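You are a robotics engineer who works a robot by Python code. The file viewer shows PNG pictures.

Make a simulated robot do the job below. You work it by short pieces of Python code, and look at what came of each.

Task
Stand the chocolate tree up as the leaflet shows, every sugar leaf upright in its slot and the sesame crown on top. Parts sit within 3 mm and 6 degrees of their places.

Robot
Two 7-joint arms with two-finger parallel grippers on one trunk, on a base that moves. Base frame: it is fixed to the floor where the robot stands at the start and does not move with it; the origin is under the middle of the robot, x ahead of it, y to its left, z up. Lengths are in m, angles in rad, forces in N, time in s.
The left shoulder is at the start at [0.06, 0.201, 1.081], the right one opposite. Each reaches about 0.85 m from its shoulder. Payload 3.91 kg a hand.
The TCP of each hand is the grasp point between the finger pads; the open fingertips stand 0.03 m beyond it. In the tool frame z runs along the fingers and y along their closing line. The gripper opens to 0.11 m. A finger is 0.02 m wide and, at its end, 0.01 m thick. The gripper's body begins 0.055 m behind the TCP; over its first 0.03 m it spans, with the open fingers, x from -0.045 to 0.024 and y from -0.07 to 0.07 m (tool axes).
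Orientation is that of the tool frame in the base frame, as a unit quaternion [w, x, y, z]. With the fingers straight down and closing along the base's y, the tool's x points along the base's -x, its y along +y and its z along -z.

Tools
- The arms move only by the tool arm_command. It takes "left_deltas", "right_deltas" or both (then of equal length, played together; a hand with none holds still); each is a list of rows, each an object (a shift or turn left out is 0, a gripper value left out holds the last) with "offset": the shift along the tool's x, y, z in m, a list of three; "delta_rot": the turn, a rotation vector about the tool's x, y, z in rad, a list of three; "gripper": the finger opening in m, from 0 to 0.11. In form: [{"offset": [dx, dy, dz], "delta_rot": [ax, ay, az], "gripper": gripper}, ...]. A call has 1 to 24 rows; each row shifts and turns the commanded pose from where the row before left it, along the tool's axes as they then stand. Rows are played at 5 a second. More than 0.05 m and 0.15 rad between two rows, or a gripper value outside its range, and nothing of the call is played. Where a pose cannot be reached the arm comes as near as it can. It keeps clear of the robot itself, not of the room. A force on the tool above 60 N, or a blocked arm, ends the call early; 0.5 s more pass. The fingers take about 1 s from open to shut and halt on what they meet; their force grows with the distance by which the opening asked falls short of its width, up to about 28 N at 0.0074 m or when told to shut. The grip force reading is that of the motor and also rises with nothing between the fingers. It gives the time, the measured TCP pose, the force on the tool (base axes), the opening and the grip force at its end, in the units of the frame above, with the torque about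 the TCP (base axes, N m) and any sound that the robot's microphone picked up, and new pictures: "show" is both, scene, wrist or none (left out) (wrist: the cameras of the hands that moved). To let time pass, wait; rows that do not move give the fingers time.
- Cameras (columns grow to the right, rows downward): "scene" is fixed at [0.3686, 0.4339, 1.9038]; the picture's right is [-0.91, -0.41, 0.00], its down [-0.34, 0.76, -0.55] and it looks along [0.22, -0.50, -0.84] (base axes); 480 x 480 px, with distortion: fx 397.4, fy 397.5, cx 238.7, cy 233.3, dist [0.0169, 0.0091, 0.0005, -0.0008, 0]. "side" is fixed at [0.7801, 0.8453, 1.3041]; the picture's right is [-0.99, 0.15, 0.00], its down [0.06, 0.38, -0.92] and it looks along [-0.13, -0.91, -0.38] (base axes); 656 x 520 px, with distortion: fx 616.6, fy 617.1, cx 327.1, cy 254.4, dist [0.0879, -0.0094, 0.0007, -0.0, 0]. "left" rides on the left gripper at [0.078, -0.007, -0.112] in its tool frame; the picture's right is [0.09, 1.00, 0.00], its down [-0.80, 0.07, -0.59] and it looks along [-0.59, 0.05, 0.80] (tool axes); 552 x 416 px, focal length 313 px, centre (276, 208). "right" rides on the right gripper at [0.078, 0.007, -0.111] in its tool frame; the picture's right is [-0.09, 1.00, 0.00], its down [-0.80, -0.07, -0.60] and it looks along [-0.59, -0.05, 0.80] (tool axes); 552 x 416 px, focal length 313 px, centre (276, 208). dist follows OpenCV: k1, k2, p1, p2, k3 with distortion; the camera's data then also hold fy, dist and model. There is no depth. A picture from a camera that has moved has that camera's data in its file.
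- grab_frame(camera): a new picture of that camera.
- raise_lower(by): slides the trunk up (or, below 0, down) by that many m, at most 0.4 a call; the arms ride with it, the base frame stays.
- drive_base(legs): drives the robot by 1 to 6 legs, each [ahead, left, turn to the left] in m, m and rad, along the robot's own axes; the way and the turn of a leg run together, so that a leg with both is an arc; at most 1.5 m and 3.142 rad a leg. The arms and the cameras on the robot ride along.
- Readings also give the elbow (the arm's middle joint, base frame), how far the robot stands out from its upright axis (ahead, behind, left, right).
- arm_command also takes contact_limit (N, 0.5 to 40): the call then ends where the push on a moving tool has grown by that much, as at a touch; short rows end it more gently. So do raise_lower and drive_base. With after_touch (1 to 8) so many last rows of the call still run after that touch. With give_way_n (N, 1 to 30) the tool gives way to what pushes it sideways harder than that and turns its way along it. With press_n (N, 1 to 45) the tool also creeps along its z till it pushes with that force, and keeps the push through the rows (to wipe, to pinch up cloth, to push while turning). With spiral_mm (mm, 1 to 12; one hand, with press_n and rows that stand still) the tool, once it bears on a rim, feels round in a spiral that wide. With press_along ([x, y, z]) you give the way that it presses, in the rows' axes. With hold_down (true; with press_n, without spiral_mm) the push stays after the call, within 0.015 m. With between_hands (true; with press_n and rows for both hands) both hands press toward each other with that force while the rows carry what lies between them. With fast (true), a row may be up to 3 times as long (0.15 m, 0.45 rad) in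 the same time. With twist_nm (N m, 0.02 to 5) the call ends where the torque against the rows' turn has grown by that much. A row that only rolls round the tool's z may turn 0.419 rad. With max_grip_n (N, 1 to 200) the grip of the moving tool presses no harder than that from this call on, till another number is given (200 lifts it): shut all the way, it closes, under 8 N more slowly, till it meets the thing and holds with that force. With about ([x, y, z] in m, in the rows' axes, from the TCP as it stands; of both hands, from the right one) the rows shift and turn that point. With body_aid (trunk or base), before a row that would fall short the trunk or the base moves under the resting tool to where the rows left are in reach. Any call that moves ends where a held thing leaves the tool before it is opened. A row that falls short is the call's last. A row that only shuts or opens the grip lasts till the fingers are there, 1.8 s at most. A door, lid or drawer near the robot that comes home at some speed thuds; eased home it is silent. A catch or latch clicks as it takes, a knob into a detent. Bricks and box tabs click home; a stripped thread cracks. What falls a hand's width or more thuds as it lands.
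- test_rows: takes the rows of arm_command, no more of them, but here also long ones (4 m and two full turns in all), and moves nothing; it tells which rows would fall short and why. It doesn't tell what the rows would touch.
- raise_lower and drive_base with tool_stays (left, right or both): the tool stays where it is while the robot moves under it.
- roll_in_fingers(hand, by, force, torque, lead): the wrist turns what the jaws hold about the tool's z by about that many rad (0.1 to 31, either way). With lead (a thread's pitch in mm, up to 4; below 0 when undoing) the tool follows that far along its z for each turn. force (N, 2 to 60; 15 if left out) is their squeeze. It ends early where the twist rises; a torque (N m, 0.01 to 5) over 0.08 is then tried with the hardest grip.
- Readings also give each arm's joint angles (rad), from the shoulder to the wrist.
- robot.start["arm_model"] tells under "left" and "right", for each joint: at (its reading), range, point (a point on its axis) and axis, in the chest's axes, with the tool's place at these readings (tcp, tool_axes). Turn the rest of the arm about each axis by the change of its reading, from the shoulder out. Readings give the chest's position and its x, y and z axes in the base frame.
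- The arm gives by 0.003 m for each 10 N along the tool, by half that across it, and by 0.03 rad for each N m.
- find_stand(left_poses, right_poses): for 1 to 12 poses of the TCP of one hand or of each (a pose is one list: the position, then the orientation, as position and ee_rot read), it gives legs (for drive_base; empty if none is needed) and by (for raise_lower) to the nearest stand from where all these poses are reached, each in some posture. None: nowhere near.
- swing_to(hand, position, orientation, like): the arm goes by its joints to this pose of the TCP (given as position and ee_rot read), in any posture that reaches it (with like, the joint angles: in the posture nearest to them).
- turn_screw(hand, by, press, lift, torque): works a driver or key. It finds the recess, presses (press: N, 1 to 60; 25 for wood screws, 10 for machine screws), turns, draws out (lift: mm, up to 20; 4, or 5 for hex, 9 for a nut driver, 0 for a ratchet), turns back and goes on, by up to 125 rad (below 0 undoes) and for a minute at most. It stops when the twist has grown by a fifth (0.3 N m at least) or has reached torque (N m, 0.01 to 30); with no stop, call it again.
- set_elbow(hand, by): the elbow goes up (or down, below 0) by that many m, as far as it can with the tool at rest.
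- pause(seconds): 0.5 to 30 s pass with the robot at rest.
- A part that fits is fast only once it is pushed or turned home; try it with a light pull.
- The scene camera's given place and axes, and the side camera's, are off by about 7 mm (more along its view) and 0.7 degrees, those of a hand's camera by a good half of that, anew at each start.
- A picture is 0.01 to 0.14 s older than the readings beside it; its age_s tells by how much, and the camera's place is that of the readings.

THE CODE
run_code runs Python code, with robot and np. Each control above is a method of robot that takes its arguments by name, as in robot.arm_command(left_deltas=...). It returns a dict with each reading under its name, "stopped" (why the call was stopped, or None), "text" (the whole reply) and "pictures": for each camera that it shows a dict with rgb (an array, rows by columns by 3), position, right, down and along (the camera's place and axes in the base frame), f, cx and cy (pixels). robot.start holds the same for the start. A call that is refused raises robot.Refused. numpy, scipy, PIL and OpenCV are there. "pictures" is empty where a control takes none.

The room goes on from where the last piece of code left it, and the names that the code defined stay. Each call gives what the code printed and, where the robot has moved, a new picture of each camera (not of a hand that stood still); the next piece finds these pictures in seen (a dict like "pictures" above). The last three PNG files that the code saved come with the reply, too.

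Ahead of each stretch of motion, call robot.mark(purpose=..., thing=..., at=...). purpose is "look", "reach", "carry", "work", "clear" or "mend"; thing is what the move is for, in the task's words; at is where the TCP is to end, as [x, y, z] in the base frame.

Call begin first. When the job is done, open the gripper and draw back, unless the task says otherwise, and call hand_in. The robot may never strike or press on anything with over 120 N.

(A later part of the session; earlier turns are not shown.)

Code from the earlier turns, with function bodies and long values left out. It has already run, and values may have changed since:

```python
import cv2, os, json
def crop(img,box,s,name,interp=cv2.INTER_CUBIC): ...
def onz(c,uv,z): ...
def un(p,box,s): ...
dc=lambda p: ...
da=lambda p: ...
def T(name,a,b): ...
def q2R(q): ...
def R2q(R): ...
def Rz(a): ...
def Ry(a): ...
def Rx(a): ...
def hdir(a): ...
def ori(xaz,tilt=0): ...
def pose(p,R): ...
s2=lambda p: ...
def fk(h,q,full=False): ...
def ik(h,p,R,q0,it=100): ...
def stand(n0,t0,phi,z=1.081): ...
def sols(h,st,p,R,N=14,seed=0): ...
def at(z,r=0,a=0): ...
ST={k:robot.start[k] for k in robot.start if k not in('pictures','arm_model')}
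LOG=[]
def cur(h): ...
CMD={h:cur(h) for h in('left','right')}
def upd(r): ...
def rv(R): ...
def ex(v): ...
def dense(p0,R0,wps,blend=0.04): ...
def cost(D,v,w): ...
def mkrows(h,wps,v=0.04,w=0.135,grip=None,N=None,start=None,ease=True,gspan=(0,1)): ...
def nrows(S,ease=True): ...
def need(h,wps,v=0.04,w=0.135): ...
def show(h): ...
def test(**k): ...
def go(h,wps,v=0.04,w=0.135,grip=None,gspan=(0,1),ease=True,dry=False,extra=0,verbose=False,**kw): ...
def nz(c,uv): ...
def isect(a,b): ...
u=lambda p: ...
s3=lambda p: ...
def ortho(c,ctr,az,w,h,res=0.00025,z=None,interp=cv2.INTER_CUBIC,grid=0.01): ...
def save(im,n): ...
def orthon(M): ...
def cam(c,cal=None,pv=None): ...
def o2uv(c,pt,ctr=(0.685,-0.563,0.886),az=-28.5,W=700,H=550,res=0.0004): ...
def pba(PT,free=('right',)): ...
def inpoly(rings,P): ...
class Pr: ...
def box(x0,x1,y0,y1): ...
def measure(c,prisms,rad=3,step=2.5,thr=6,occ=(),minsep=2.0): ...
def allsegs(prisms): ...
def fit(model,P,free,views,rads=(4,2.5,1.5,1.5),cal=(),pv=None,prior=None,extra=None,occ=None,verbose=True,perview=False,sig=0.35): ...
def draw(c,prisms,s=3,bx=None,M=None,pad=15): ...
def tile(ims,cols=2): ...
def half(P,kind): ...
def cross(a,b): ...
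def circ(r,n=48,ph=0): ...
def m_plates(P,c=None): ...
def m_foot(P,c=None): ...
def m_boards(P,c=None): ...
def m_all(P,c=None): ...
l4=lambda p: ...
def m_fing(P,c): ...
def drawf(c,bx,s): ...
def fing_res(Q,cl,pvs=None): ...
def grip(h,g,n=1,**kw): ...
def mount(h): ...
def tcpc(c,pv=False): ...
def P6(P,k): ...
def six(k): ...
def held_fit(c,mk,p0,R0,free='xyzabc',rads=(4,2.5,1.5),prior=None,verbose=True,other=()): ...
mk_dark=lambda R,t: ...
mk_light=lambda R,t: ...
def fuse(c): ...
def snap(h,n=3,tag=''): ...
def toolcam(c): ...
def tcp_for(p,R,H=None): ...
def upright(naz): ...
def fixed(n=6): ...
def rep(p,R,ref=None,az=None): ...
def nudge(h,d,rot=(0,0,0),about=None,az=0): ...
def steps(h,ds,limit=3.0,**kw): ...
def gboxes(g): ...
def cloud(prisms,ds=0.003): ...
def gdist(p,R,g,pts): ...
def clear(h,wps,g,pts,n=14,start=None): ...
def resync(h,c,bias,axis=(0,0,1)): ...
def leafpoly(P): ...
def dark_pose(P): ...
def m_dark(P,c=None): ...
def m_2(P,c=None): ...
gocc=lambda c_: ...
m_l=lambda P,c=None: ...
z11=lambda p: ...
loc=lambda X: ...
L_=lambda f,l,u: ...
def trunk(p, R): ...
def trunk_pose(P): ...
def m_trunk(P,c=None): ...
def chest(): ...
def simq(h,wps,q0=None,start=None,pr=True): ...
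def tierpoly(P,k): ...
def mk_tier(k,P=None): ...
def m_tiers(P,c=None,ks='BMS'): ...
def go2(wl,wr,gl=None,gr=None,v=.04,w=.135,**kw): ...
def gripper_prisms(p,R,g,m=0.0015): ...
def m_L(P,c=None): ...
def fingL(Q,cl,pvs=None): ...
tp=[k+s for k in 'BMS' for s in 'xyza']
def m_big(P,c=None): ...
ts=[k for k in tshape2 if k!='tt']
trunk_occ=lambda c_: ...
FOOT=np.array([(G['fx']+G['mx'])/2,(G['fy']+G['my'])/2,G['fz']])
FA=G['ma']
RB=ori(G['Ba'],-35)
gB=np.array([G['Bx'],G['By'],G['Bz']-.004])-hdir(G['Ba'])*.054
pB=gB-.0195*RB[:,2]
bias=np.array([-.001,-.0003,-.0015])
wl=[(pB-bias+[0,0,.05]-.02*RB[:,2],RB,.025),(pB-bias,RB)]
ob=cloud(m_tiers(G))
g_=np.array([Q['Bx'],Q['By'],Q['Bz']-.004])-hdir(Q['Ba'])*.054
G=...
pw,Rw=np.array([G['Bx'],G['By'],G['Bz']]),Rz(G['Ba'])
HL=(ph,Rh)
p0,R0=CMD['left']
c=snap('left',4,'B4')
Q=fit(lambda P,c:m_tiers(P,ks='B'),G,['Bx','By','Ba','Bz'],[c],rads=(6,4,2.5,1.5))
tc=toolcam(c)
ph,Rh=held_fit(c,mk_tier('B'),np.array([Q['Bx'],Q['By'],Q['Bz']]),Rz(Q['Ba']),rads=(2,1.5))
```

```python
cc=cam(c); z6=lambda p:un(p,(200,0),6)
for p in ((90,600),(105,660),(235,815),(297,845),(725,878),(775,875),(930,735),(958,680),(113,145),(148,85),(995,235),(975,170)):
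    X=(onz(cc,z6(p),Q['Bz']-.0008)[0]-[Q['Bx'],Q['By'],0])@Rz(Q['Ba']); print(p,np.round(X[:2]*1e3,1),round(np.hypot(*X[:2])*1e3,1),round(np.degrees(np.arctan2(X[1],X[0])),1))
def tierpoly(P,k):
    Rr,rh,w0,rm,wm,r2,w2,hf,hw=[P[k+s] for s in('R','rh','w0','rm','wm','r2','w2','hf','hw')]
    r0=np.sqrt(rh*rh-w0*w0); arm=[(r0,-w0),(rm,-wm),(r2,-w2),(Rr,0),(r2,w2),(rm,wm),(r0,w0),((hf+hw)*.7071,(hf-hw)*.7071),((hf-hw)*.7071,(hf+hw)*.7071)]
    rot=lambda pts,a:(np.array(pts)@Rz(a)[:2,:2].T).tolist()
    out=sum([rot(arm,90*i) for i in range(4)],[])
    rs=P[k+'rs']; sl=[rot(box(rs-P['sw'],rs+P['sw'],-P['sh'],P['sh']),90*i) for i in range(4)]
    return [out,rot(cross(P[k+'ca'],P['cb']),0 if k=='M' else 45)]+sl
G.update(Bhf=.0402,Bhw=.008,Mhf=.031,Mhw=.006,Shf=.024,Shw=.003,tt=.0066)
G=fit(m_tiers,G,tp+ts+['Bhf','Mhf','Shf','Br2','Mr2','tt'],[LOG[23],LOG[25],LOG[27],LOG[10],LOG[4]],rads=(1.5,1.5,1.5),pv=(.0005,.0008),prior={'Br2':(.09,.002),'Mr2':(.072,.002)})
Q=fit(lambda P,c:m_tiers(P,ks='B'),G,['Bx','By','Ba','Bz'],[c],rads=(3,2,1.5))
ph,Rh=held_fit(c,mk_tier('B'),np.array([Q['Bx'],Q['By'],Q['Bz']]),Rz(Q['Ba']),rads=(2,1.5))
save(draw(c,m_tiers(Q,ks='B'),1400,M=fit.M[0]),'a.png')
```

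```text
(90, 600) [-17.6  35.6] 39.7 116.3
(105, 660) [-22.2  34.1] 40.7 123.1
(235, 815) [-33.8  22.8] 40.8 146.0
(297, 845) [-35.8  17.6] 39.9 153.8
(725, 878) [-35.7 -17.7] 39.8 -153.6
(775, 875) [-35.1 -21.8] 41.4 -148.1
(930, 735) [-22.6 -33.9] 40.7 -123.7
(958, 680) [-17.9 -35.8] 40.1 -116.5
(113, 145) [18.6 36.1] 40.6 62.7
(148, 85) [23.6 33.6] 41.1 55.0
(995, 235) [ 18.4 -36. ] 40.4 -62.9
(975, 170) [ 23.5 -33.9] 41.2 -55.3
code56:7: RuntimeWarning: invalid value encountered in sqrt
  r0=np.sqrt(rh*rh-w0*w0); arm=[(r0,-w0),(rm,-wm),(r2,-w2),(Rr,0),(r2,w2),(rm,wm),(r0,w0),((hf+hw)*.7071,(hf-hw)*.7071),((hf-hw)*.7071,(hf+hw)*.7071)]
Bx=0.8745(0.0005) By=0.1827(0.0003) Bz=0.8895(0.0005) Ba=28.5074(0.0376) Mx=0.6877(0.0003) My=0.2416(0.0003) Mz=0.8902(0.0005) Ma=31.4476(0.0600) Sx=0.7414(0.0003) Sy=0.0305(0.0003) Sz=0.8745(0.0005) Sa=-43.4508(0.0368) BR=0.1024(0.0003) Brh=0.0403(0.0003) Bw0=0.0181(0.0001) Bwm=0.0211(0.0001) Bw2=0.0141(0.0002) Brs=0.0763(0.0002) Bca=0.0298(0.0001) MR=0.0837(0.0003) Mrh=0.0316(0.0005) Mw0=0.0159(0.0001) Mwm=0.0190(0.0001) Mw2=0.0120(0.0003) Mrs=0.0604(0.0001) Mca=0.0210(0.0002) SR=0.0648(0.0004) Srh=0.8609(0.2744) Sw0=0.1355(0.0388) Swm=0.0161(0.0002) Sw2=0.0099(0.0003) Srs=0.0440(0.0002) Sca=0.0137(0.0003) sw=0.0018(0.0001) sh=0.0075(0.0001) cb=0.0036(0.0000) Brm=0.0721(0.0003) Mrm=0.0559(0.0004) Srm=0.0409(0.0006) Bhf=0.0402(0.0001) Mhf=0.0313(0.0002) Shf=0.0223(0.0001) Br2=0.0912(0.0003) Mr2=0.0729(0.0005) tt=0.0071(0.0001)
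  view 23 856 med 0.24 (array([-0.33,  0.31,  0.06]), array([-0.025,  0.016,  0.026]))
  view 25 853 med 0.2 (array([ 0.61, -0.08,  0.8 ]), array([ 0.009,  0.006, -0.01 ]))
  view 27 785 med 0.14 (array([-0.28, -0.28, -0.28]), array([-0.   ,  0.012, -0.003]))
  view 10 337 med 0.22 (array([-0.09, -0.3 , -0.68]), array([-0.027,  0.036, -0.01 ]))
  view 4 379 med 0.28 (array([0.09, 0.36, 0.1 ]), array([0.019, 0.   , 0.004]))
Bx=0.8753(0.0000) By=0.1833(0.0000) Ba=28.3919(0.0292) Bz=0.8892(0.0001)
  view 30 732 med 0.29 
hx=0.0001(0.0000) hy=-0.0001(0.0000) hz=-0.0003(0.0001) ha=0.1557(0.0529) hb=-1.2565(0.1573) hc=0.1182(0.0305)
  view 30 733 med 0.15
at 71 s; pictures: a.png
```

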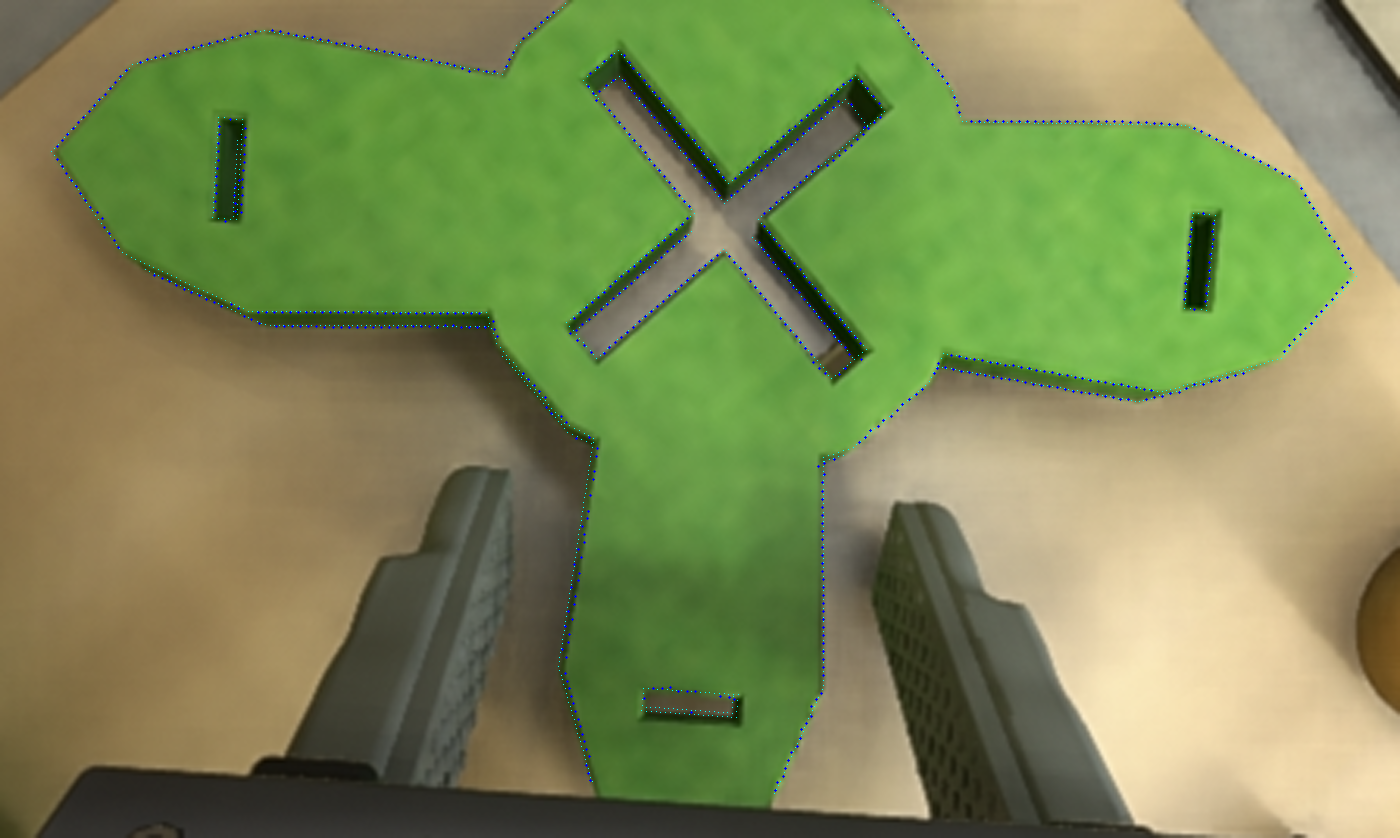

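```python
G.update(Srh=.0243,Sw0=.0137,Shf=.024,Sa=-43.3)
for k in('Bx','By','Ba'): G[k]=Q[k]
def gboxes(g):
    b=[(-.025,.025,-.064,.064,-.105,-.054),(-.045,-.02,-.02,.02,-.105,-.06),(.066,.108,-.018,.018,-.146,-.104),(-.036,.036,-.036,.036,-.17,-.105),(-.055,.055,-.055,.055,-.26,-.17),(.02,.08,-.01,.01,-.15,-.12),(-.024,.024,-max(g/2+.016,.055),max(g/2+.016,.055),-.075,-.054)]
    for s in (1,-1):
        for th,z1,wd in ((.0105,.030,.0098),(.016,.010,.0105),(.021,-.012,.012)):
            b.append((-wd,wd,min(s*g/2,s*(g/2+th)),max(s*g/2,s*(g/2+th)),-.055,z1))
    return np.array(b)
TH=48; az=G['Ba']-45; RB=ori(az,-TH); top=Q['Bz']+.0008
corner=np.array([G['Bx'],G['By'],top-.0115])+hdir(az)*.0008; pB=corner-RB@[-.0096,0,.030]; print(pB)
p0,R0=CMD['left']; bias=np.array([-.0003,.0005,-.0017])
wl=[(p0+[0,0,.03]-.012*R0[:,2],R0,.015),(pB-bias+[0,0,.03],RB,.012),(pB-bias+[0,0,.016],RB)]
def cyl(x,y,z0,z1,r): return Pr([circ(r,16)],z0,z1,np.eye(3),[x,y,0])
EXTRA=[cyl(.893,.029,.866,.898,.019),Pr([box(-.003,.003,-.022,.022)],.866,.955,Rz(-16.6),[.63,.068,0])]
ob=cloud(m_tiers(G)+EXTRA); clear('left',wl,.062,ob); clear('left',wl,.096,ob); clear('left',[(pB,RB)],.096,ob,start=(wl[-1][0],RB))
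q=simq('left',wl+[(pB,RB)])
HLg=(RB.T@(np.array([G['Bx'],G['By'],top])-pB),RB.T@Rz(G['Ba']))
ZB=FOOT[2]-.0195+G['s2']+.008; print('seat top',ZB)
obT=cloud(m_trunk(G))
for a in (FA+45,FA+135):
    hi=tcp_for(np.r_[FOOT[:2],1.0895+.02],Rz(a),HLg); lo=tcp_for(np.r_[FOOT[:2],ZB],Rz(a),HLg)
    print(a); simq('left',[(pB+[0,0,.12],RB,.06),hi,lo],q,(pB,RB)); print(gdist(*lo,.078,obT))
```

```text
[0.8608 0.1876 0.9057]
clear mm [ 9 12 26 26 24 23 22 22 21 21 21 21 20  7] worst box 7
clear mm [21 27 36 32 26 22 22 21 21 21 21 21 21 10] worst box 10
clear mm [9 9 8 8 8 8 8 8 8 8 7 6 6 5] worst box 11
 elbow t [0.2  0.2  0.2  0.2  0.2  0.2  0.22 0.24 0.3  0.31 0.31 0.31 0.31 0.31 0.31 0.31 0.31 0.31 0.31 0.31 0.31] 
 z [1.24 1.25 1.25 1.26 1.26 1.26 1.25 1.23 1.12 1.14 1.14 1.14 1.14 1.14 1.14 1.13 1.13 1.13 1.13 1.13 1.13] 
 end q [ 0.91  1.14  0.98  1.08 -1.51  0.38 -2.98] min margin 0.02 err 0.0859
seat top 0.9411205742593842
11.733439651632452
 elbow t [0.31 0.31 0.31 0.3  0.3  0.29 0.3  0.31 0.31 0.3  0.27 0.27 0.27 0.28 0.28 0.28] 
 z [1.13 1.15 1.17 1.18 1.19 1.2  1.2  1.12 1.15 1.18 1.21 1.21 1.19 1.17 1.15 1.12] 
 end q [ 0.67  1.23  1.27  2.24 -2.24  1.   -2.01] min margin 0.02 err 0.1232
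[ 0.018   0.0457  0.0185  0.0502  0.0956  0.0397  0.018  -0.0004  0.0111  0.0181 -0.0008  0.0105  0.0177]
101.73343965163245
 elbow t [0.31 0.31 0.31 0.3  0.3  0.3  0.3  0.28 0.24 0.17 0.07 0.06 0.06 0.06 0.06 0.05] 
 z [1.13 1.15 1.17 1.18 1.19 1.19 1.16 1.22 1.25 1.26 1.3  1.29 1.28 1.26 1.24 1.23] 
 end q [-0.27  1.21  0.75  1.65 -1.6   1.83 -0.59] min margin 0.02 err 0.1232
[ 0.0183  0.0461  0.0189  0.0507  0.0961  0.0402  0.0183 -0.0005  0.0109  0.0182 -0.0007  0.0108  0.0182]
at 71 s; pictures: none, as the robot has not moved
```

```python
stB=chest()
def list_sols(h,p,R,N=60):
    o=sols(h,stB,p,R,N); seen_=[]
    for m,q,el in o:
        if all(np.abs(q-s).max()>.6 for s in seen_): seen_.append(q); print(f'  {m:.2f}',np.round(q,2),np.round(el,2))
    return seen_
print('pick'); SP=list_sols('left',pB,RB)
hi=tcp_for(np.r_[FOOT[:2],1.0895+.02],Rz(FA+45),HLg); lo=tcp_for(np.r_[FOOT[:2],ZB],Rz(FA+45),HLg)
print('lo'); list_sols('left',*lo)
print(ST['left_joint angles'])
```

```text
pick
  0.72 [ 0.32  1.14 -0.42  0.76  1.05  0.75  1.66] [0.48 0.08 1.18]
  0.72 [0.53 1.12 0.16 0.76 0.37 0.61 1.91] [0.45 0.13 1.17]
  0.72 [ 0.29  1.16 -0.52  0.76 -1.99 -0.78 -1.5 ] [0.48 0.07 1.18]
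  0.69 [ 0.12  1.37 -1.3   0.75 -1.26 -1.07 -1.52] [0.52 0.   1.13]
  0.25 [ 0.48  1.12  0.04  0.75 -2.62 -0.63 -1.3 ] [0.45 0.12 1.17]
lo
  0.41 [ 0.36  0.79  0.8   2.24 -2.39  0.59 -1.49] [0.41 0.1  1.28]
  0.41 [-1.15  0.98 -1.05  2.24 -0.86 -0.77 -2.28] [ 0.32 -0.24  1.35]
  0.41 [-1.12  0.93 -1.    2.24  2.3   0.73  0.81] [ 0.32 -0.23  1.36]
  0.41 [-0.2   0.61  0.13  2.25  0.15 -0.39  2.5 ] [ 0.38 -0.    1.36]
  0.41 [ 0.26  0.73  0.68  2.25  0.66 -0.53  1.79] [0.4  0.08 1.3 ]
  0.03 [-0.7   0.66 -0.46  2.25 -0.48 -0.44 -2.97] [ 0.35 -0.1   1.38]
[0.258, 0.946, 0.01, 1.162, -0.948, 0.469, -2.318]
at 71 s; pictures: none, as the robot has not moved
```

```python
c0,Rc=chest()
up=(p0+[0,0,.055]-.01*R0[:,2],R0); qa=simq('left',[up],pr=False); print(np.round(qa,2))
preB=(pB-bias+[0,0,.06],RB)
for qs in ([0.29,1.16,-0.52,0.76,-1.99,-0.78,-1.5],[0.15,1.25,-.9,0.76,-1.6,-0.9,-1.5]):
    qb,e=ik('left',Rc.T@(preB[0]-c0),Rc.T@RB,qs); print(np.round(qb,2),e)
    tr=[fk('left',qa+(qb-qa)*f) for f in np.linspace(0,1,9)]
    print([np.round(c0+Rc@p,3).tolist() for p,R in tr]); print([round(gdist(c0+Rc@p,Rc@R,.096,ob).min(),3) for p,R in tr])
    q=simq('left',[(pB,RB)],qb,preB)
    q=simq('left',[(pB+[0,0,.12],RB,.06),hi,lo],q,(pB,RB))
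```

```text
[ 0.25  0.84  0.07  1.17 -0.9   0.59 -2.4 ]
[ 0.24  1.07 -0.58  0.76 -2.04 -0.84 -1.39] 0.00016994943429916398
[[0.812, 0.148, 0.968], [0.841, 0.185, 0.983], [0.864, 0.209, 1.0], [0.882, 0.22, 1.015], [0.895, 0.22, 1.022], [0.9, 0.213, 1.021], [0.897, 0.203, 1.01], [0.884, 0.193, 0.991], [0.861, 0.187, 0.967]]
[np.float64(0.055), np.float64(0.066), np.float64(0.086), np.float64(0.102), np.float64(0.111), np.float64(0.109), np.float64(0.095), np.float64(0.075), np.float64(0.051)]
 elbow t [0.2  0.2  0.2  0.2  0.21 0.21] 
 z [1.21 1.21 1.2  1.19 1.19 1.18] 
 end q [ 0.29  1.16 -0.52  0.75 -1.99 -0.78 -1.5 ] min margin 0.72 err 0.0002
 elbow t [0.21 0.2  0.2  0.2  0.19 0.18 0.14 0.1  0.07 0.05 0.02 0.03 0.06 0.1  0.12 0.14] 
 z [1.18 1.19 1.21 1.22 1.23 1.25 1.32 1.37 1.4  1.41 1.42 1.42 1.41 1.39 1.37 1.34] 
 end q [-0.    0.63  0.35  2.24 -2.76  0.42 -0.95] min margin 0.11 err 0.0003
[ 0.13  1.16 -0.96  0.76 -1.68 -0.98 -1.44] 0.00015464681789505286
[[0.812, 0.148, 0.968], [0.837, 0.19, 0.974], [0.858, 0.22, 0.985], [0.874, 0.236, 0.996], [0.886, 0.239, 1.004], [0.892, 0.232, 1.005], [0.891, 0.218, 0.998], [0.881, 0.202, 0.985], [0.861, 0.187, 0.967]]
[np.float64(0.055), np.float64(0.057), np.float64(0.07), np.float64(0.083), np.float64(0.091), np.float64(0.092), np.float64(0.083), np.float64(0.068), np.float64(0.051)]
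 elbow t [0.17 0.17 0.17 0.18 0.18 0.18] 
 z [1.2  1.19 1.18 1.18 1.17 1.16] 
 end q [ 0.19  1.25 -0.91  0.75 -1.61 -0.92 -1.54] min margin 0.72 err 0.0002
 elbow t [ 0.18  0.18  0.17  0.17  0.16  0.15  0.09  0.04 -0.   -0.03 -0.06 -0.05 -0.04 -0.07 -0.1  -0.12] 
 z [1.16 1.18 1.19 1.2  1.21 1.23 1.3  1.36 1.39 1.41 1.42 1.42 1.41 1.4  1.38 1.36] 
 end q [-1.11  0.92 -0.99  2.24 -0.84 -0.72 -2.35] min margin 0.41 err 0.0003
at 71 s; pictures: none, as the robot has not moved
```

```python
q1=simq('left',[(pB,RB)],qb,preB,pr=False); q2=simq('left',[(pB+[0,0,.12],RB,.06),hi],q1,(pB,RB),pr=False); print('hi',np.round(q2,2))
for f in (.3,.6,1): print(np.round(simq('left',[(hi[0]+(lo[0]-hi[0])*f,hi[1])],q2,hi,pr=False),2))
robot.mark(purpose='mend',thing='large tier',at=pB.tolist())
go('left',[up],v=.025,grip=.096,gspan=(.3,1))
r=upd(robot.swing_to(hand='left',position=preB[0].tolist(),orientation=R2q(RB),like=qb.tolist())); CMD['left']=preB; show('left')
c=snap('left',4,'B5')
Q=fit(lambda P,c:m_tiers(P,ks='B'),G,['Bx','By','Ba','Bz'],[c],rads=(5,3,2,1.5))
save(draw(c,m_tiers(Q,ks='B'),1000),'a.png')
```

```text
hi [-1.57  0.51 -1.36  2.06 -2.   -0.47 -1.27]
[-1.32  0.48 -1.08  2.15 -1.66 -0.33 -1.67]
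[-1.21  0.65 -1.02  2.21 -1.17 -0.46 -2.12]
[-1.11  0.92 -0.99  2.24 -0.84 -0.71 -2.35]
left t 72.1 p [0.8094 0.1481 0.9666] err mm [-2.7 -0.1 -1.6] deg [-0.1   0.05 -0.12] F [-0.7, -0.3, -0.3] M [-0.01, 0.03, -0.01] g 0.0956 0.0 q [ 0.25  0.83  0.07  1.18 -0.9   0.58 -2.39] el [0.4261, 0.0737, 1.2791] stop None
left t 74.8 p [0.8611 0.1872 0.9677] err mm [-0.   0.1  0.3] deg [ 0.08  0.04 -0.23] F [-0.3, 0.6, -0.5] M [0.01, -0.03, -0.04] g 0.0956 0.1 q [ 0.13  1.16 -0.97  0.77 -1.67 -0.98 -1.46] el [0.4925, 0.029, 1.1991] stop None
snap 31 left B5 cam in tool [  79.26   -7.74 -109.79]
   fused - cmd [1.19 0.38 0.41] [ 0.09  0.06 -0.11]
Bx=0.8746(0.0001) By=0.1824(0.0001) Ba=28.4591(0.0556) Bz=0.8910(0.0002)
  view 31 332 med 0.16
at 75 s; pictures: scene, left, side, a.png
```

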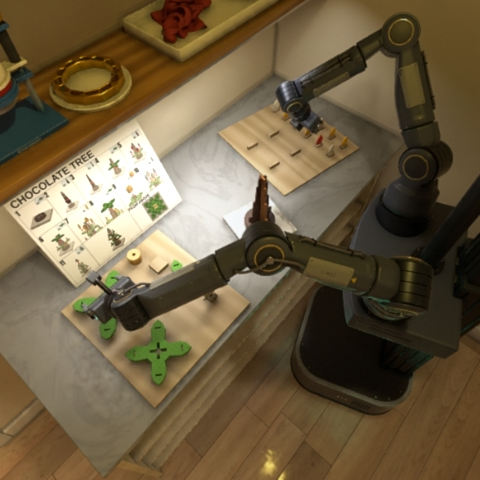

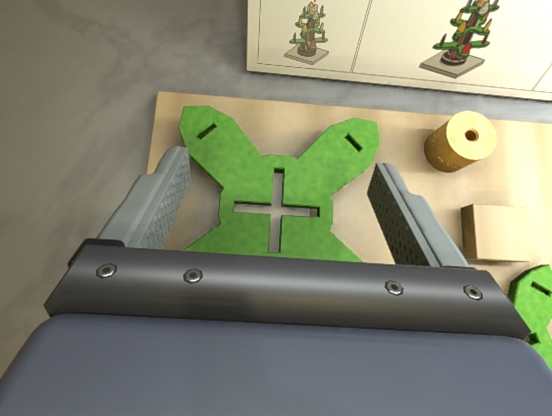

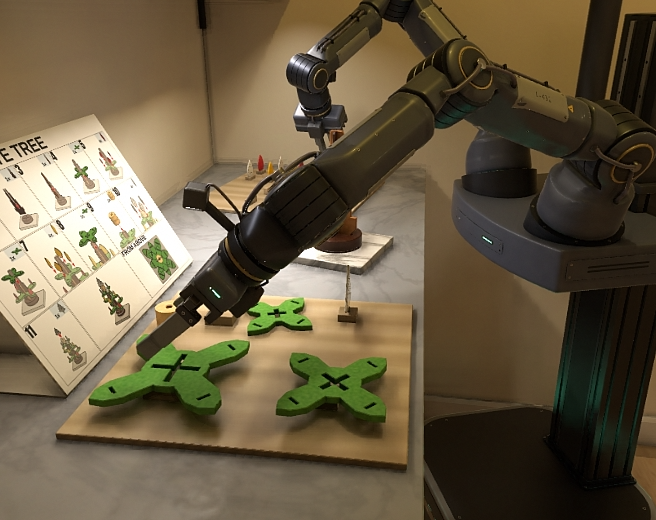

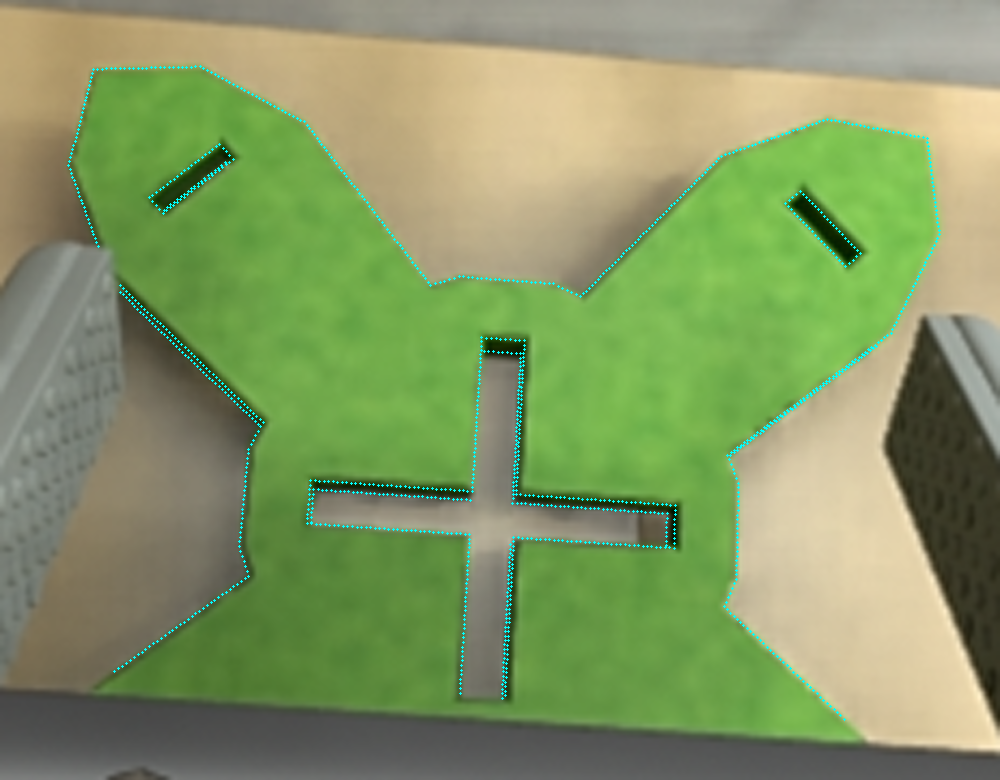

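```python
def aim(h,c,pt,Rt,gain=1.0,rgain=1.0):
    """command that takes the tool, as seen in picture c, to (pt,Rt)"""
    p,R=c['cmd']; return p+(np.array(pt)-c['tcp'])*gain, ex(rv(Rt@c['R'].T)*rgain)@R
az=Q['Ba']-45; RB=ori(az,-TH); top=.8911
pB=np.array([Q['Bx'],Q['By'],top-.0115])+hdir(az)*.0008-RB@[-.0096,0,.030]
go('left',[aim('left',c,pB,RB)],v=.018); c=snap('left',4,'B6')
Q=fit(lambda P,c:m_tiers(P,ks='B'),Q,['Bx','By','Ba','Bz'],[c],rads=(4,2,1.5))
cn=c['tcp']+c['R']@[-.0096,0,.03]; print('corner rel. tier top centre (fwd,left,up)',Rz(az).T@(cn-[Q['Bx'],Q['By'],Q['Bz']+.0006])*1e3)
```

```text
left t 76.5 p [0.8591 0.1852 0.9049] err mm [ 0.1 -1.1 -1.5] deg [ 0.23 -0.02  0.25] F [0.0, 0.3, 1.1] M [0.02, 0.01, 0.01] g 0.0956 0.1 q [ 0.17  1.23 -0.91  0.79 -1.6  -0.91 -1.56] el [0.5005, 0.0326, 1.1702] stop None
snap 32 left B6 cam in tool [  78.9    -7.33 -110.09]
   fused - cmd [ 1.02 -1.22 -1.35] [ 0.16 -0.01  0.26]
Bx=0.8746(0.0001) By=0.1812(0.0000) Ba=28.5182(0.0395) Bz=0.8898(0.0001)
  view 32 475 med 0.15 
corner rel. tier top centre (fwd,left,up) [  0.804   -0.2133 -12.5907]
at 76 s; pictures: scene, left, side
```

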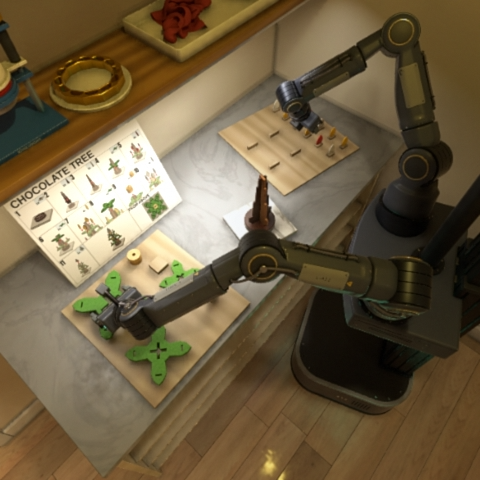

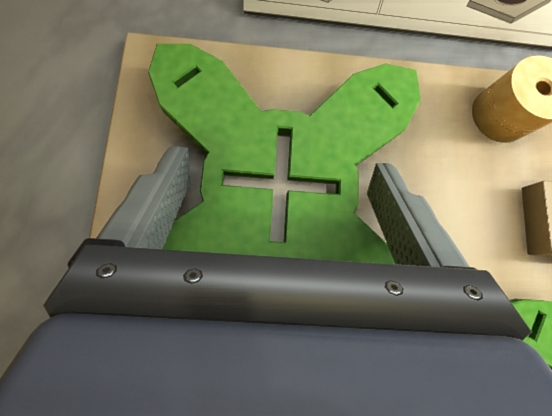

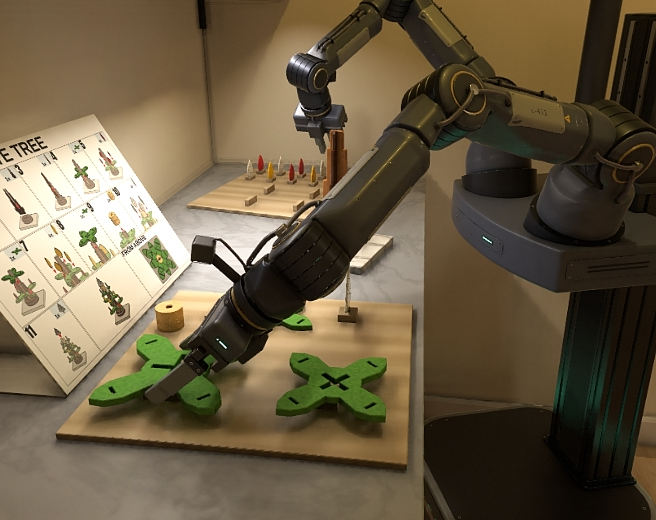

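```python
p0,R0=CMD['left']; d=np.array([0,0,.0012])
r=upd(robot.arm_command(left_deltas=[{'offset':(R0.T@d).tolist()},{'gripper':0.0}])); CMD['left']=(p0+d,R0); show('left')
c=snap('left',4,'B7')
Q=fit(lambda P,c:m_tiers(P,ks='B'),Q,['Bx','By','Ba','Bz'],[c],rads=(4,2,1.5))
HL=(c['R'].T@(np.array([Q['Bx'],Q['By'],Q['Bz']])-c['tcp']),c['R'].T@Rz(Q['Ba'])); print(HL)
held_fit(toolcam(c),mk_tier('B'),*HL,rads=(3,2,1.5))
robot.mark(purpose='carry',thing='large tier',at=lo[0].tolist())
p0,R0=CMD['left']; go('left',[(p0+[0,0,.02],R0)],v=.008)
c=snap('left',4,'B8'); tc=toolcam(c)
ph,Rh=held_fit(tc,mk_tier('B'),*HL,rads=(5,3,2,1.5))
save(draw(tc,mk_tier('B')(HL[1],HL[0]),900),'a.png')
```

```text
left t 77.9 p [0.8589 0.1854 0.9078] err mm [-0.1 -0.9  0.2] deg [0.15 0.15 0.22] F [-0.2, -0.9, 0.1] M [0.04, -0.04, -0.04] g 0.0762 27.5 q [ 0.17  1.23 -0.91  0.79 -1.61 -0.91 -1.56] el [0.5028, 0.0337, 1.1706] stop None
snap 33 left B7 cam in tool [  77.49   -8.9  -110.68]
   fused - cmd [ 0.5  -0.03  0.04] [0.09 0.11 0.24]
Bx=0.8742(0.0001) By=0.1818(0.0001) Ba=28.4505(0.0703) Bz=0.8899(0.0002)
  view 33 300 med 0.19 
(array([-0.0028,  0.0003,  0.0233]), array([[ 0.4768, -0.4704,  0.7426],
       [-0.7026, -0.7116,  0.0004],
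       [ 0.5283, -0.5219, -0.6698]]))
hx=0.0013(0.0001) hy=-0.0019(0.0001) hz=-0.0079(0.0005) ha=-3.9098(0.3137) hb=-2.8029(0.2892) hc=-0.1889(0.0818)
  view 33 382 med 0.34 
left t 79.2 p [0.8604 0.1878 0.9294] err mm [1.4 1.5 1.8] deg [0.06 0.26 0.16] F [-0.7, 0.3, -1.5] M [0.03, 0.01, 0.03] g 0.0762 27.8 q [ 0.16  1.2  -0.93  0.79 -1.63 -0.93 -1.52] el [0.5015, 0.0275, 1.1804] stop None
snap 34 left B8 cam in tool [  77.69   -6.79 -108.47]
   fused - cmd [2.49 1.3  0.94] [0.08 0.26 0.23]
hx=0.0016(0.0001) hy=-0.0022(0.0001) hz=-0.0092(0.0004) ha=-4.6052(0.2779) hb=-3.4219(0.2606) hc=-0.0170(0.0710)
  view 34 363 med 0.31
at 79 s; pictures: scene, left, side, a.png
```

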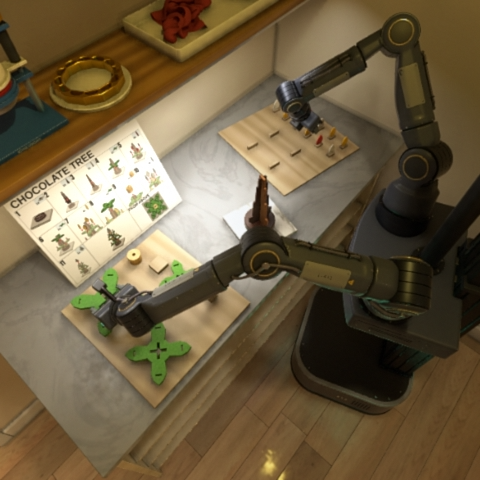

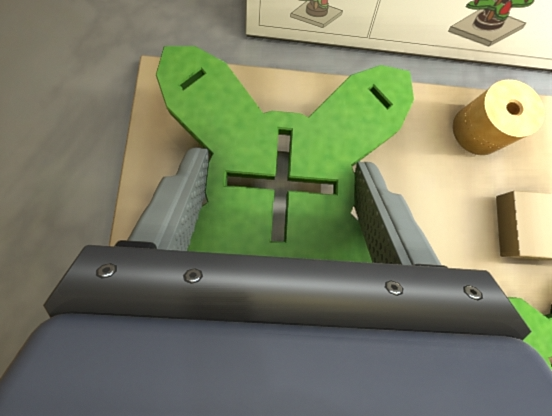

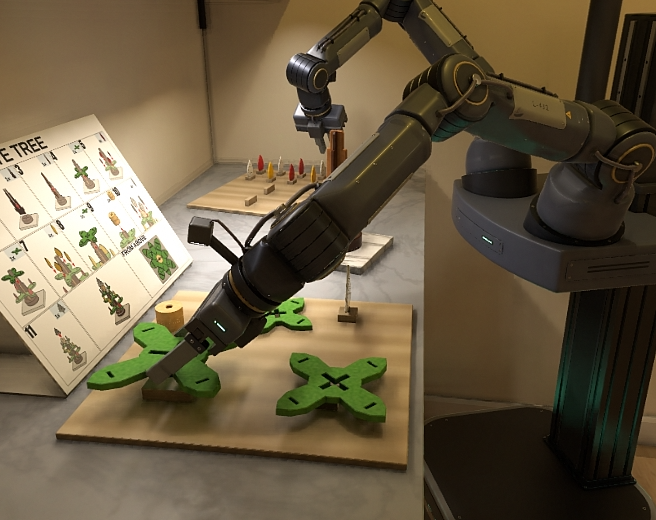

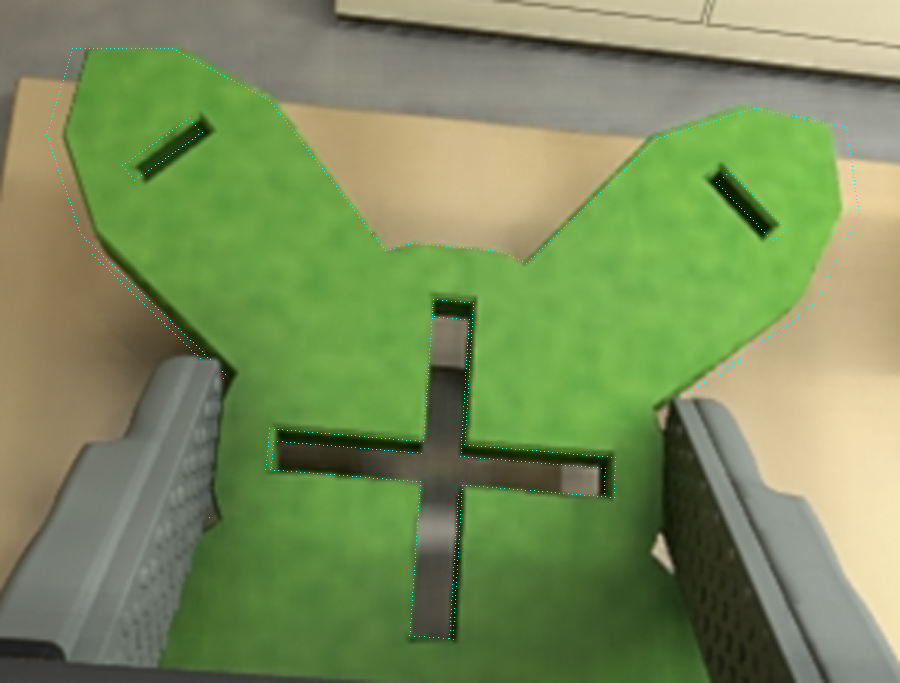

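```python
Sx,Dx=fixed()
def body_prisms(p,R,g): return gripper_prisms(p,R,g)+[Pr([box(-.05,.03,-.068,.068)],-.11,-.052,R,p,use=False),Pr([circ(.06,12)],-.28,-.1,R,p,use=False)]
pw,Rw=c['tcp']+c['R']@HL[0],c['R']@HL[1]
oc=body_prisms(c['tcp'],c['R'],c['g'])
pa,Ra=c['tcp']+c['R']@ph,c['R']@Rh
def repT(p,R,ref,az): print('  fwd/left/up',np.round(Rz(az).T@(p-ref)*1e3,2),'tilt about fwd,left',np.round(np.degrees(Rz(az).T@np.cross([0,0,1],R[:,2]))[:2],2),'yaw',round(np.degrees(np.arctan2(R[1,0],R[0,0])),2))
repT(pw,Rw,pw,az); repT(pa,Ra,pw,az)
p2,R2=held_fit([Dx],mk_tier('B'),pw,Rw,rads=(6,4,2,1.5),other=oc,prior={'x':(0,.002),'y':(0,.002)}); repT(p2,R2,pw,az)
p3,R3=held_fit([c],mk_tier('B'),p2,R2,rads=(4,2,1.5)); repT(p3,R3,pw,az)
save(tile([draw(Dx,mk_tier('B')(R2,p2),6,bx=(75,310,235,410)),cv2.resize(Dx['rgb'][310:410,75:235],None,fx=6,fy=6,interpolation=cv2.INTER_CUBIC)],1),'a.png')
save(tile([draw(c,mk_tier('B')(R3,p3),3,bx=(130,30,430,270)),cv2.resize(LOG[33]['rgb'][30:270,130:430],None,fx=3,fy=3,interpolation=cv2.INTER_CUBIC),cv2.resize(LOG[32]['rgb'][30:270,130:430],None,fx=3,fy=3,interpolation=cv2.INTER_CUBIC)],2),'b.png')
```

```text
fwd/left/up [0. 0. 0.] tilt about fwd,left [-0.05  0.14] yaw 28.43
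  fwd/left/up [ 2.69 -0.44 -9.18] tilt about fwd,left [-0.89 -5.53] yaw 28.55
hx=-0.0038(0.0006) hy=0.0005(0.0018) hz=0.0005(0.0011) ha=1.1123(0.1898) hb=-1.2939(0.2387) hc=0.9556(0.2324)
  view side 140 med 0.28 
  fwd/left/up [-2.99 -2.35  0.52] tilt about fwd,left [1.65 0.03] yaw 29.38
hx=0.0045(0.0001) hy=-0.0021(0.0001) hz=-0.0068(0.0005) ha=-3.9673(0.2568) hb=-0.6090(0.3076) hc=-1.3996(0.0989)
  view 34 357 med 0.33 
  fwd/left/up [ 1.65 -0.35 -6.23] tilt about fwd,left [-0.71 -3.22] yaw 27.99
at 79 s; pictures: a.png, b.png
```

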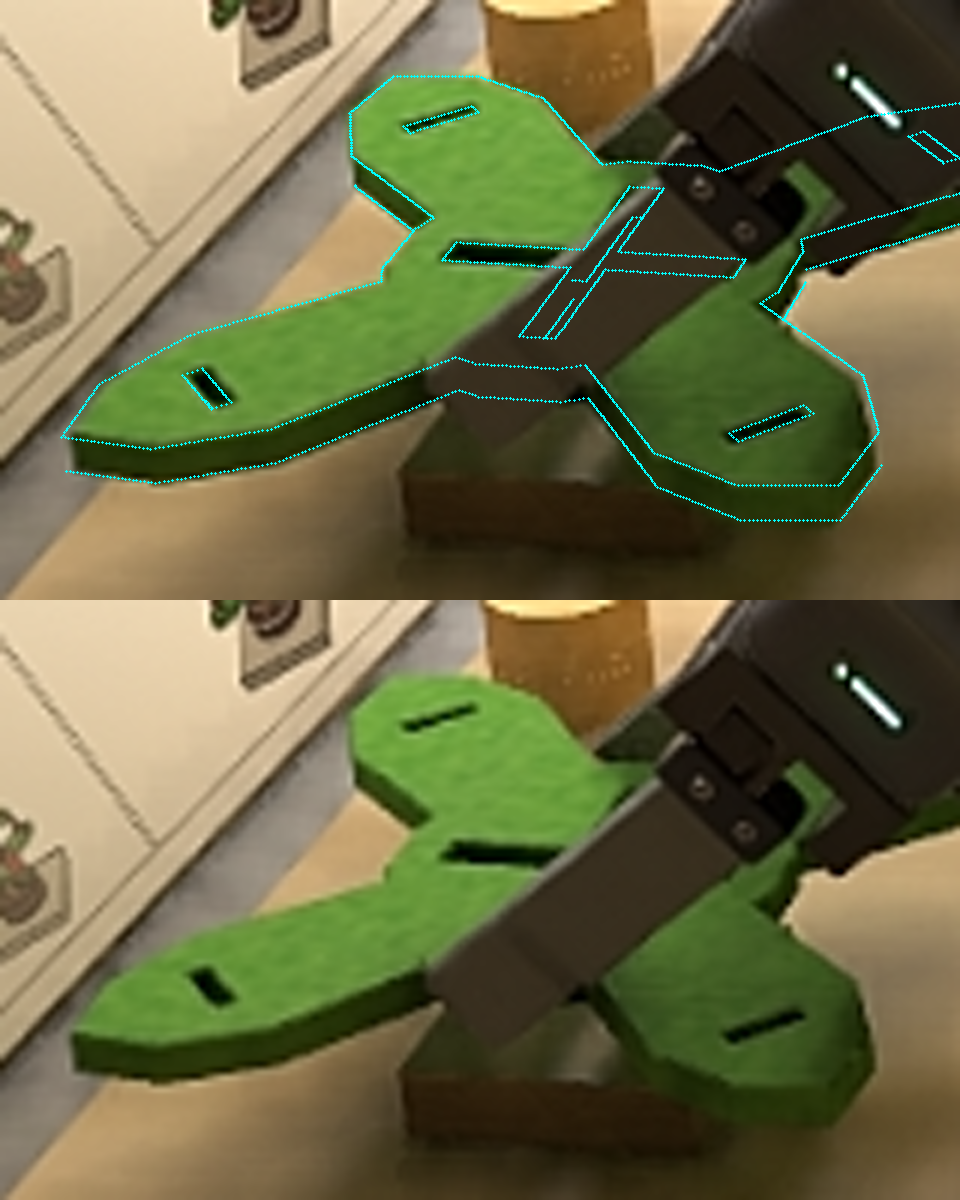

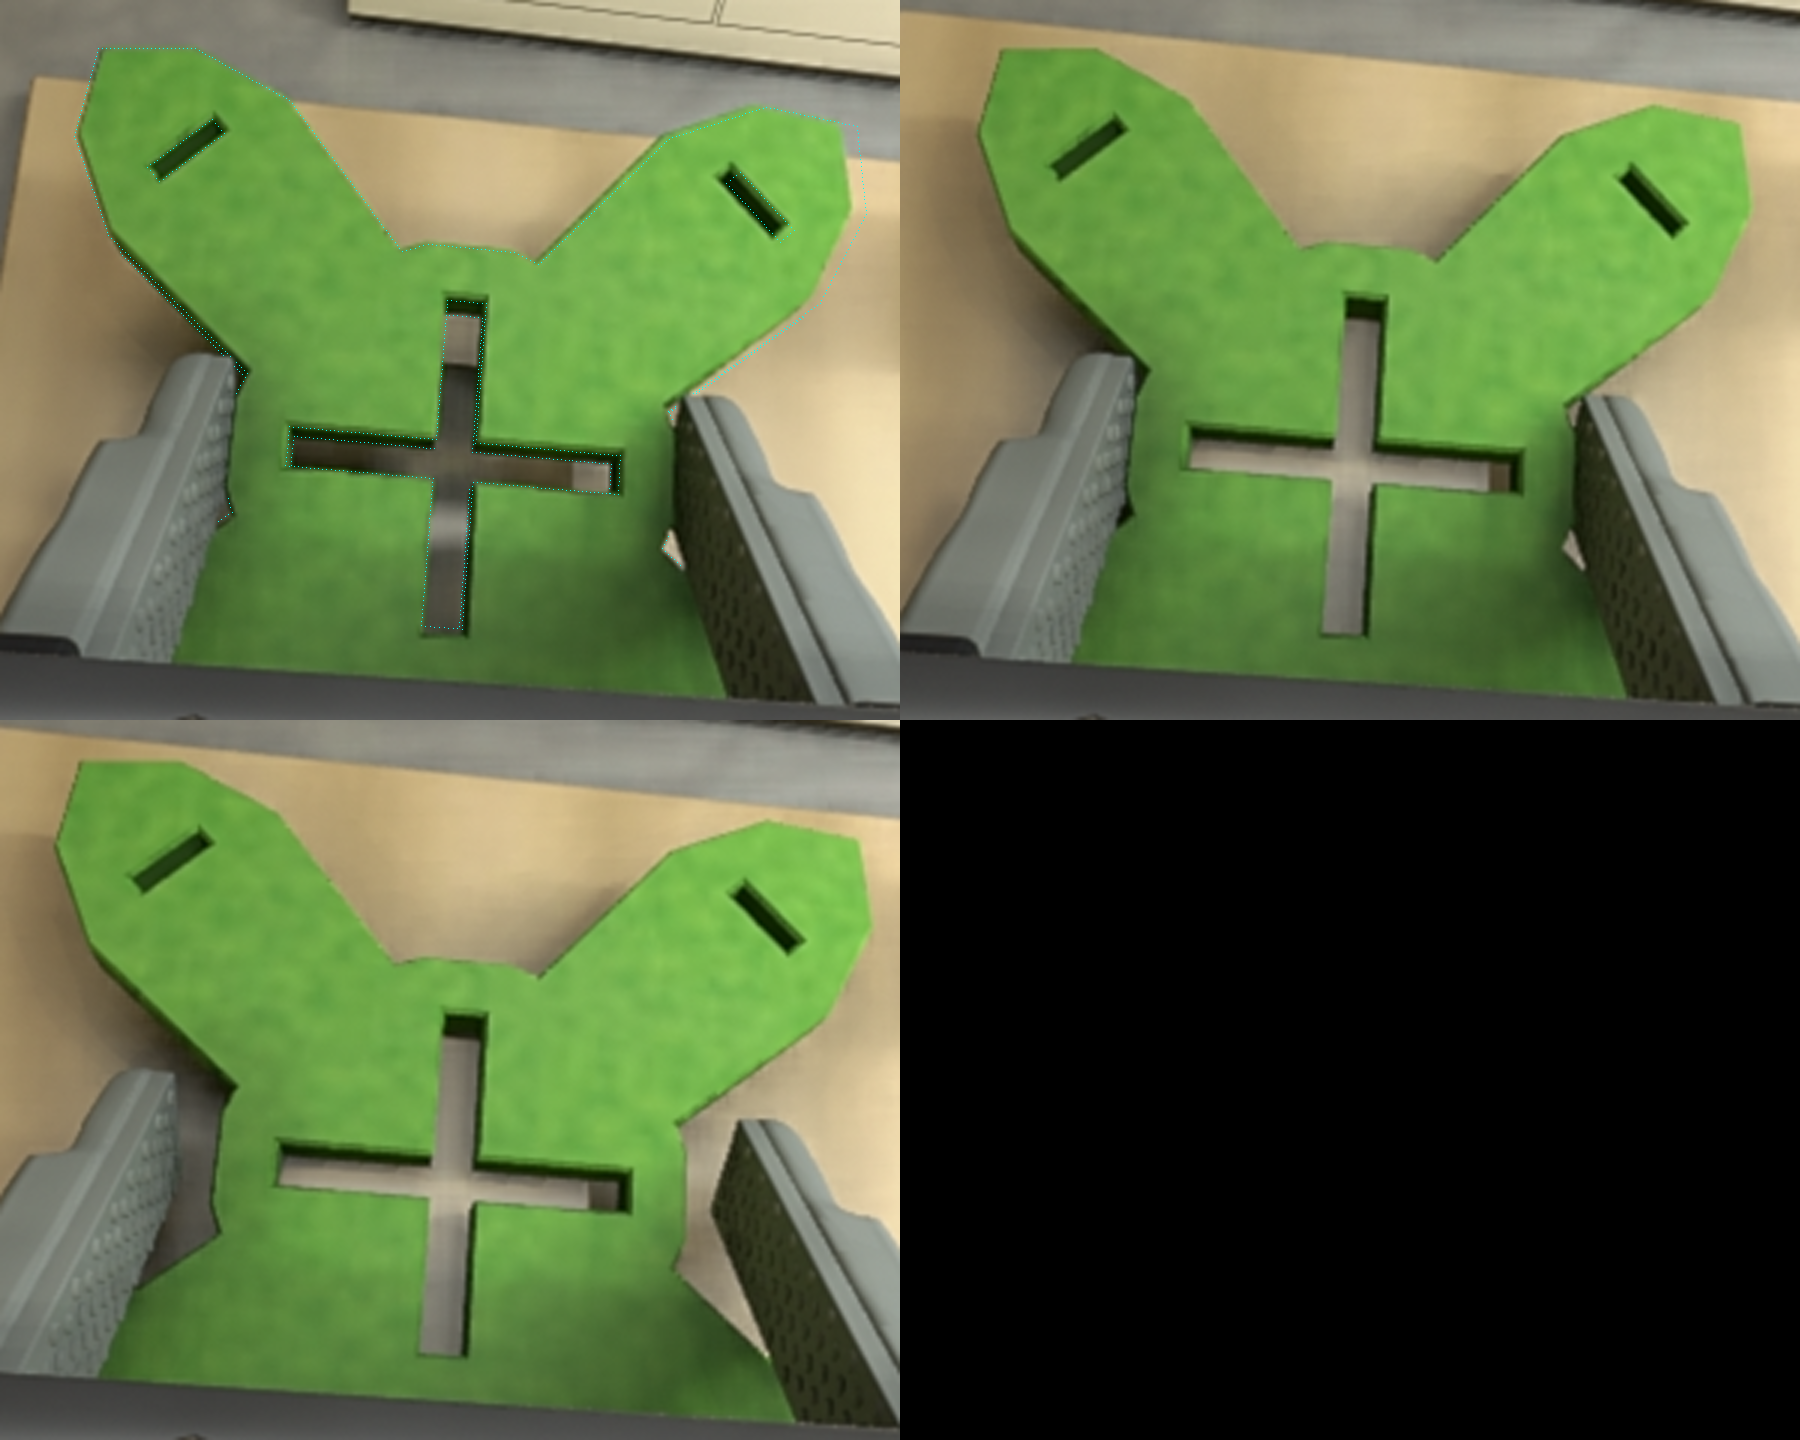

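```python
class PrS(Pr):
    """prism squeezed by factor sy along a world direction ax about the point o (for directions lying in its plane)"""
    pass
def squeeze(prisms,ax,o,sy):
    out=[]
    for p in prisms:
        a=(p.R.T@ax)[:2]; n=np.linalg.norm(a)
        if n<.5: out.append(p); continue
        a=a/n; o2=(p.R.T@(o-p.t))[:2]
        out.append(Pr([r+np.outer(((r-o2)@a)*(sy-1),a) for r in p.rings],p.z0,p.z1,p.R,p.t,p.use,p.skip,p.caps,p.vert))
    return out
def held_fit2(views,mk,p0,R0,ax,o,sy=.95,free='xyzabcs',rads=(4,2.5,1.5),prior=None,other=(),verbose=True):
    P={'h'+s:0. for s in 'xyzabc'}; P['hs']=sy
    def pose_(P): d,E=P6(P,'h'); return p0+R0@d,R0@E
    def model(P,c=None): p,R=pose_(P); return squeeze(mk(R,p),ax,o,P['hs'])
    P=fit(model,P,['h'+s for s in free],views,rads=rads,prior={'h'+k:v for k,v in (prior or {}).items()},verbose=verbose,occ=lambda c:other if c['hand'] in('side','scene') else ())
    return (*pose_(P),P['hs'])
v=LOG[30]; print('after first release'); held_fit2([v],mk_tier('B'),np.array([.8753,.1833,.8892]),Rz(28.4),v['R'][:,1],v['tcp'],1.0,free='xyzcs',rads=(2,1.5))
v=LOG[27]; print('before first grip'); held_fit2([v],mk_tier('B'),np.array([.8745,.1827,.8895]),Rz(28.5),v['R'][:,1],v['tcp'],1.0,free='xyzcs',rads=(2,1.5))
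v=LOG[32]; print('before second grip'); held_fit2([v],mk_tier('B'),np.array([.8746,.1812,.8898]),Rz(28.5),LOG[30]['R'][:,1],LOG[30]['tcp'],1.0,free='xyzcs',rads=(2,1.5))
print('now'); p3,R3,sy=held_fit2([c],mk_tier('B'),pw,Rw,c['R'][:,1],c['tcp']); repT(p3,R3,pw,az)
p2,R2,_=held_fit2([Dx],mk_tier('B'),p3,R3,c['R'][:,1],c['tcp'],sy,free='xyzabc',other=oc,prior={'x':(0,.002),'y':(0,.002)}); repT(p2,R2,pw,az)
```

```text
after first release
hx=-0.0005(0.0001) hy=0.0001(0.0000) hz=0.0014(0.0002) hc=0.0348(0.0221) hs=0.9886(0.0012)
  view 30 738 med 0.13 
before first grip
hx=0.0000(0.0001) hy=-0.0000(0.0000) hz=-0.0001(0.0002) hc=0.0092(0.0221) hs=1.0000(0.0012)
  view 27 733 med 0.13 
before second grip
hx=-0.0001(0.0001) hy=0.0000(0.0001) hz=0.0001(0.0001) hc=0.0247(0.0408) hs=0.9997(0.0015)
  view 32 475 med 0.14 
now
hx=0.0001(0.0001) hy=-0.0001(0.0002) hz=-0.0006(0.0007) ha=-0.3782(0.2624) hb=-0.4688(0.2833) hc=0.1828(0.0556) hs=0.9618(0.0023)
  view 34 412 med 0.14 
  fwd/left/up [ 0.15  0.02 -0.57] tilt about fwd,left [ 0.01 -0.46] yaw 28.62
hx=-0.0036(0.0006) hy=0.0011(0.0017) hz=0.0015(0.0010) ha=0.7947(0.1834) hb=0.3881(0.2383) hc=0.1183(0.2121)
  view side 136 med 0.23 
  fwd/left/up [-3.12 -1.75  0.87] tilt about fwd,left [0.3  0.38] yaw 28.74
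at 79 s; pictures: none, as the robot has not moved
```

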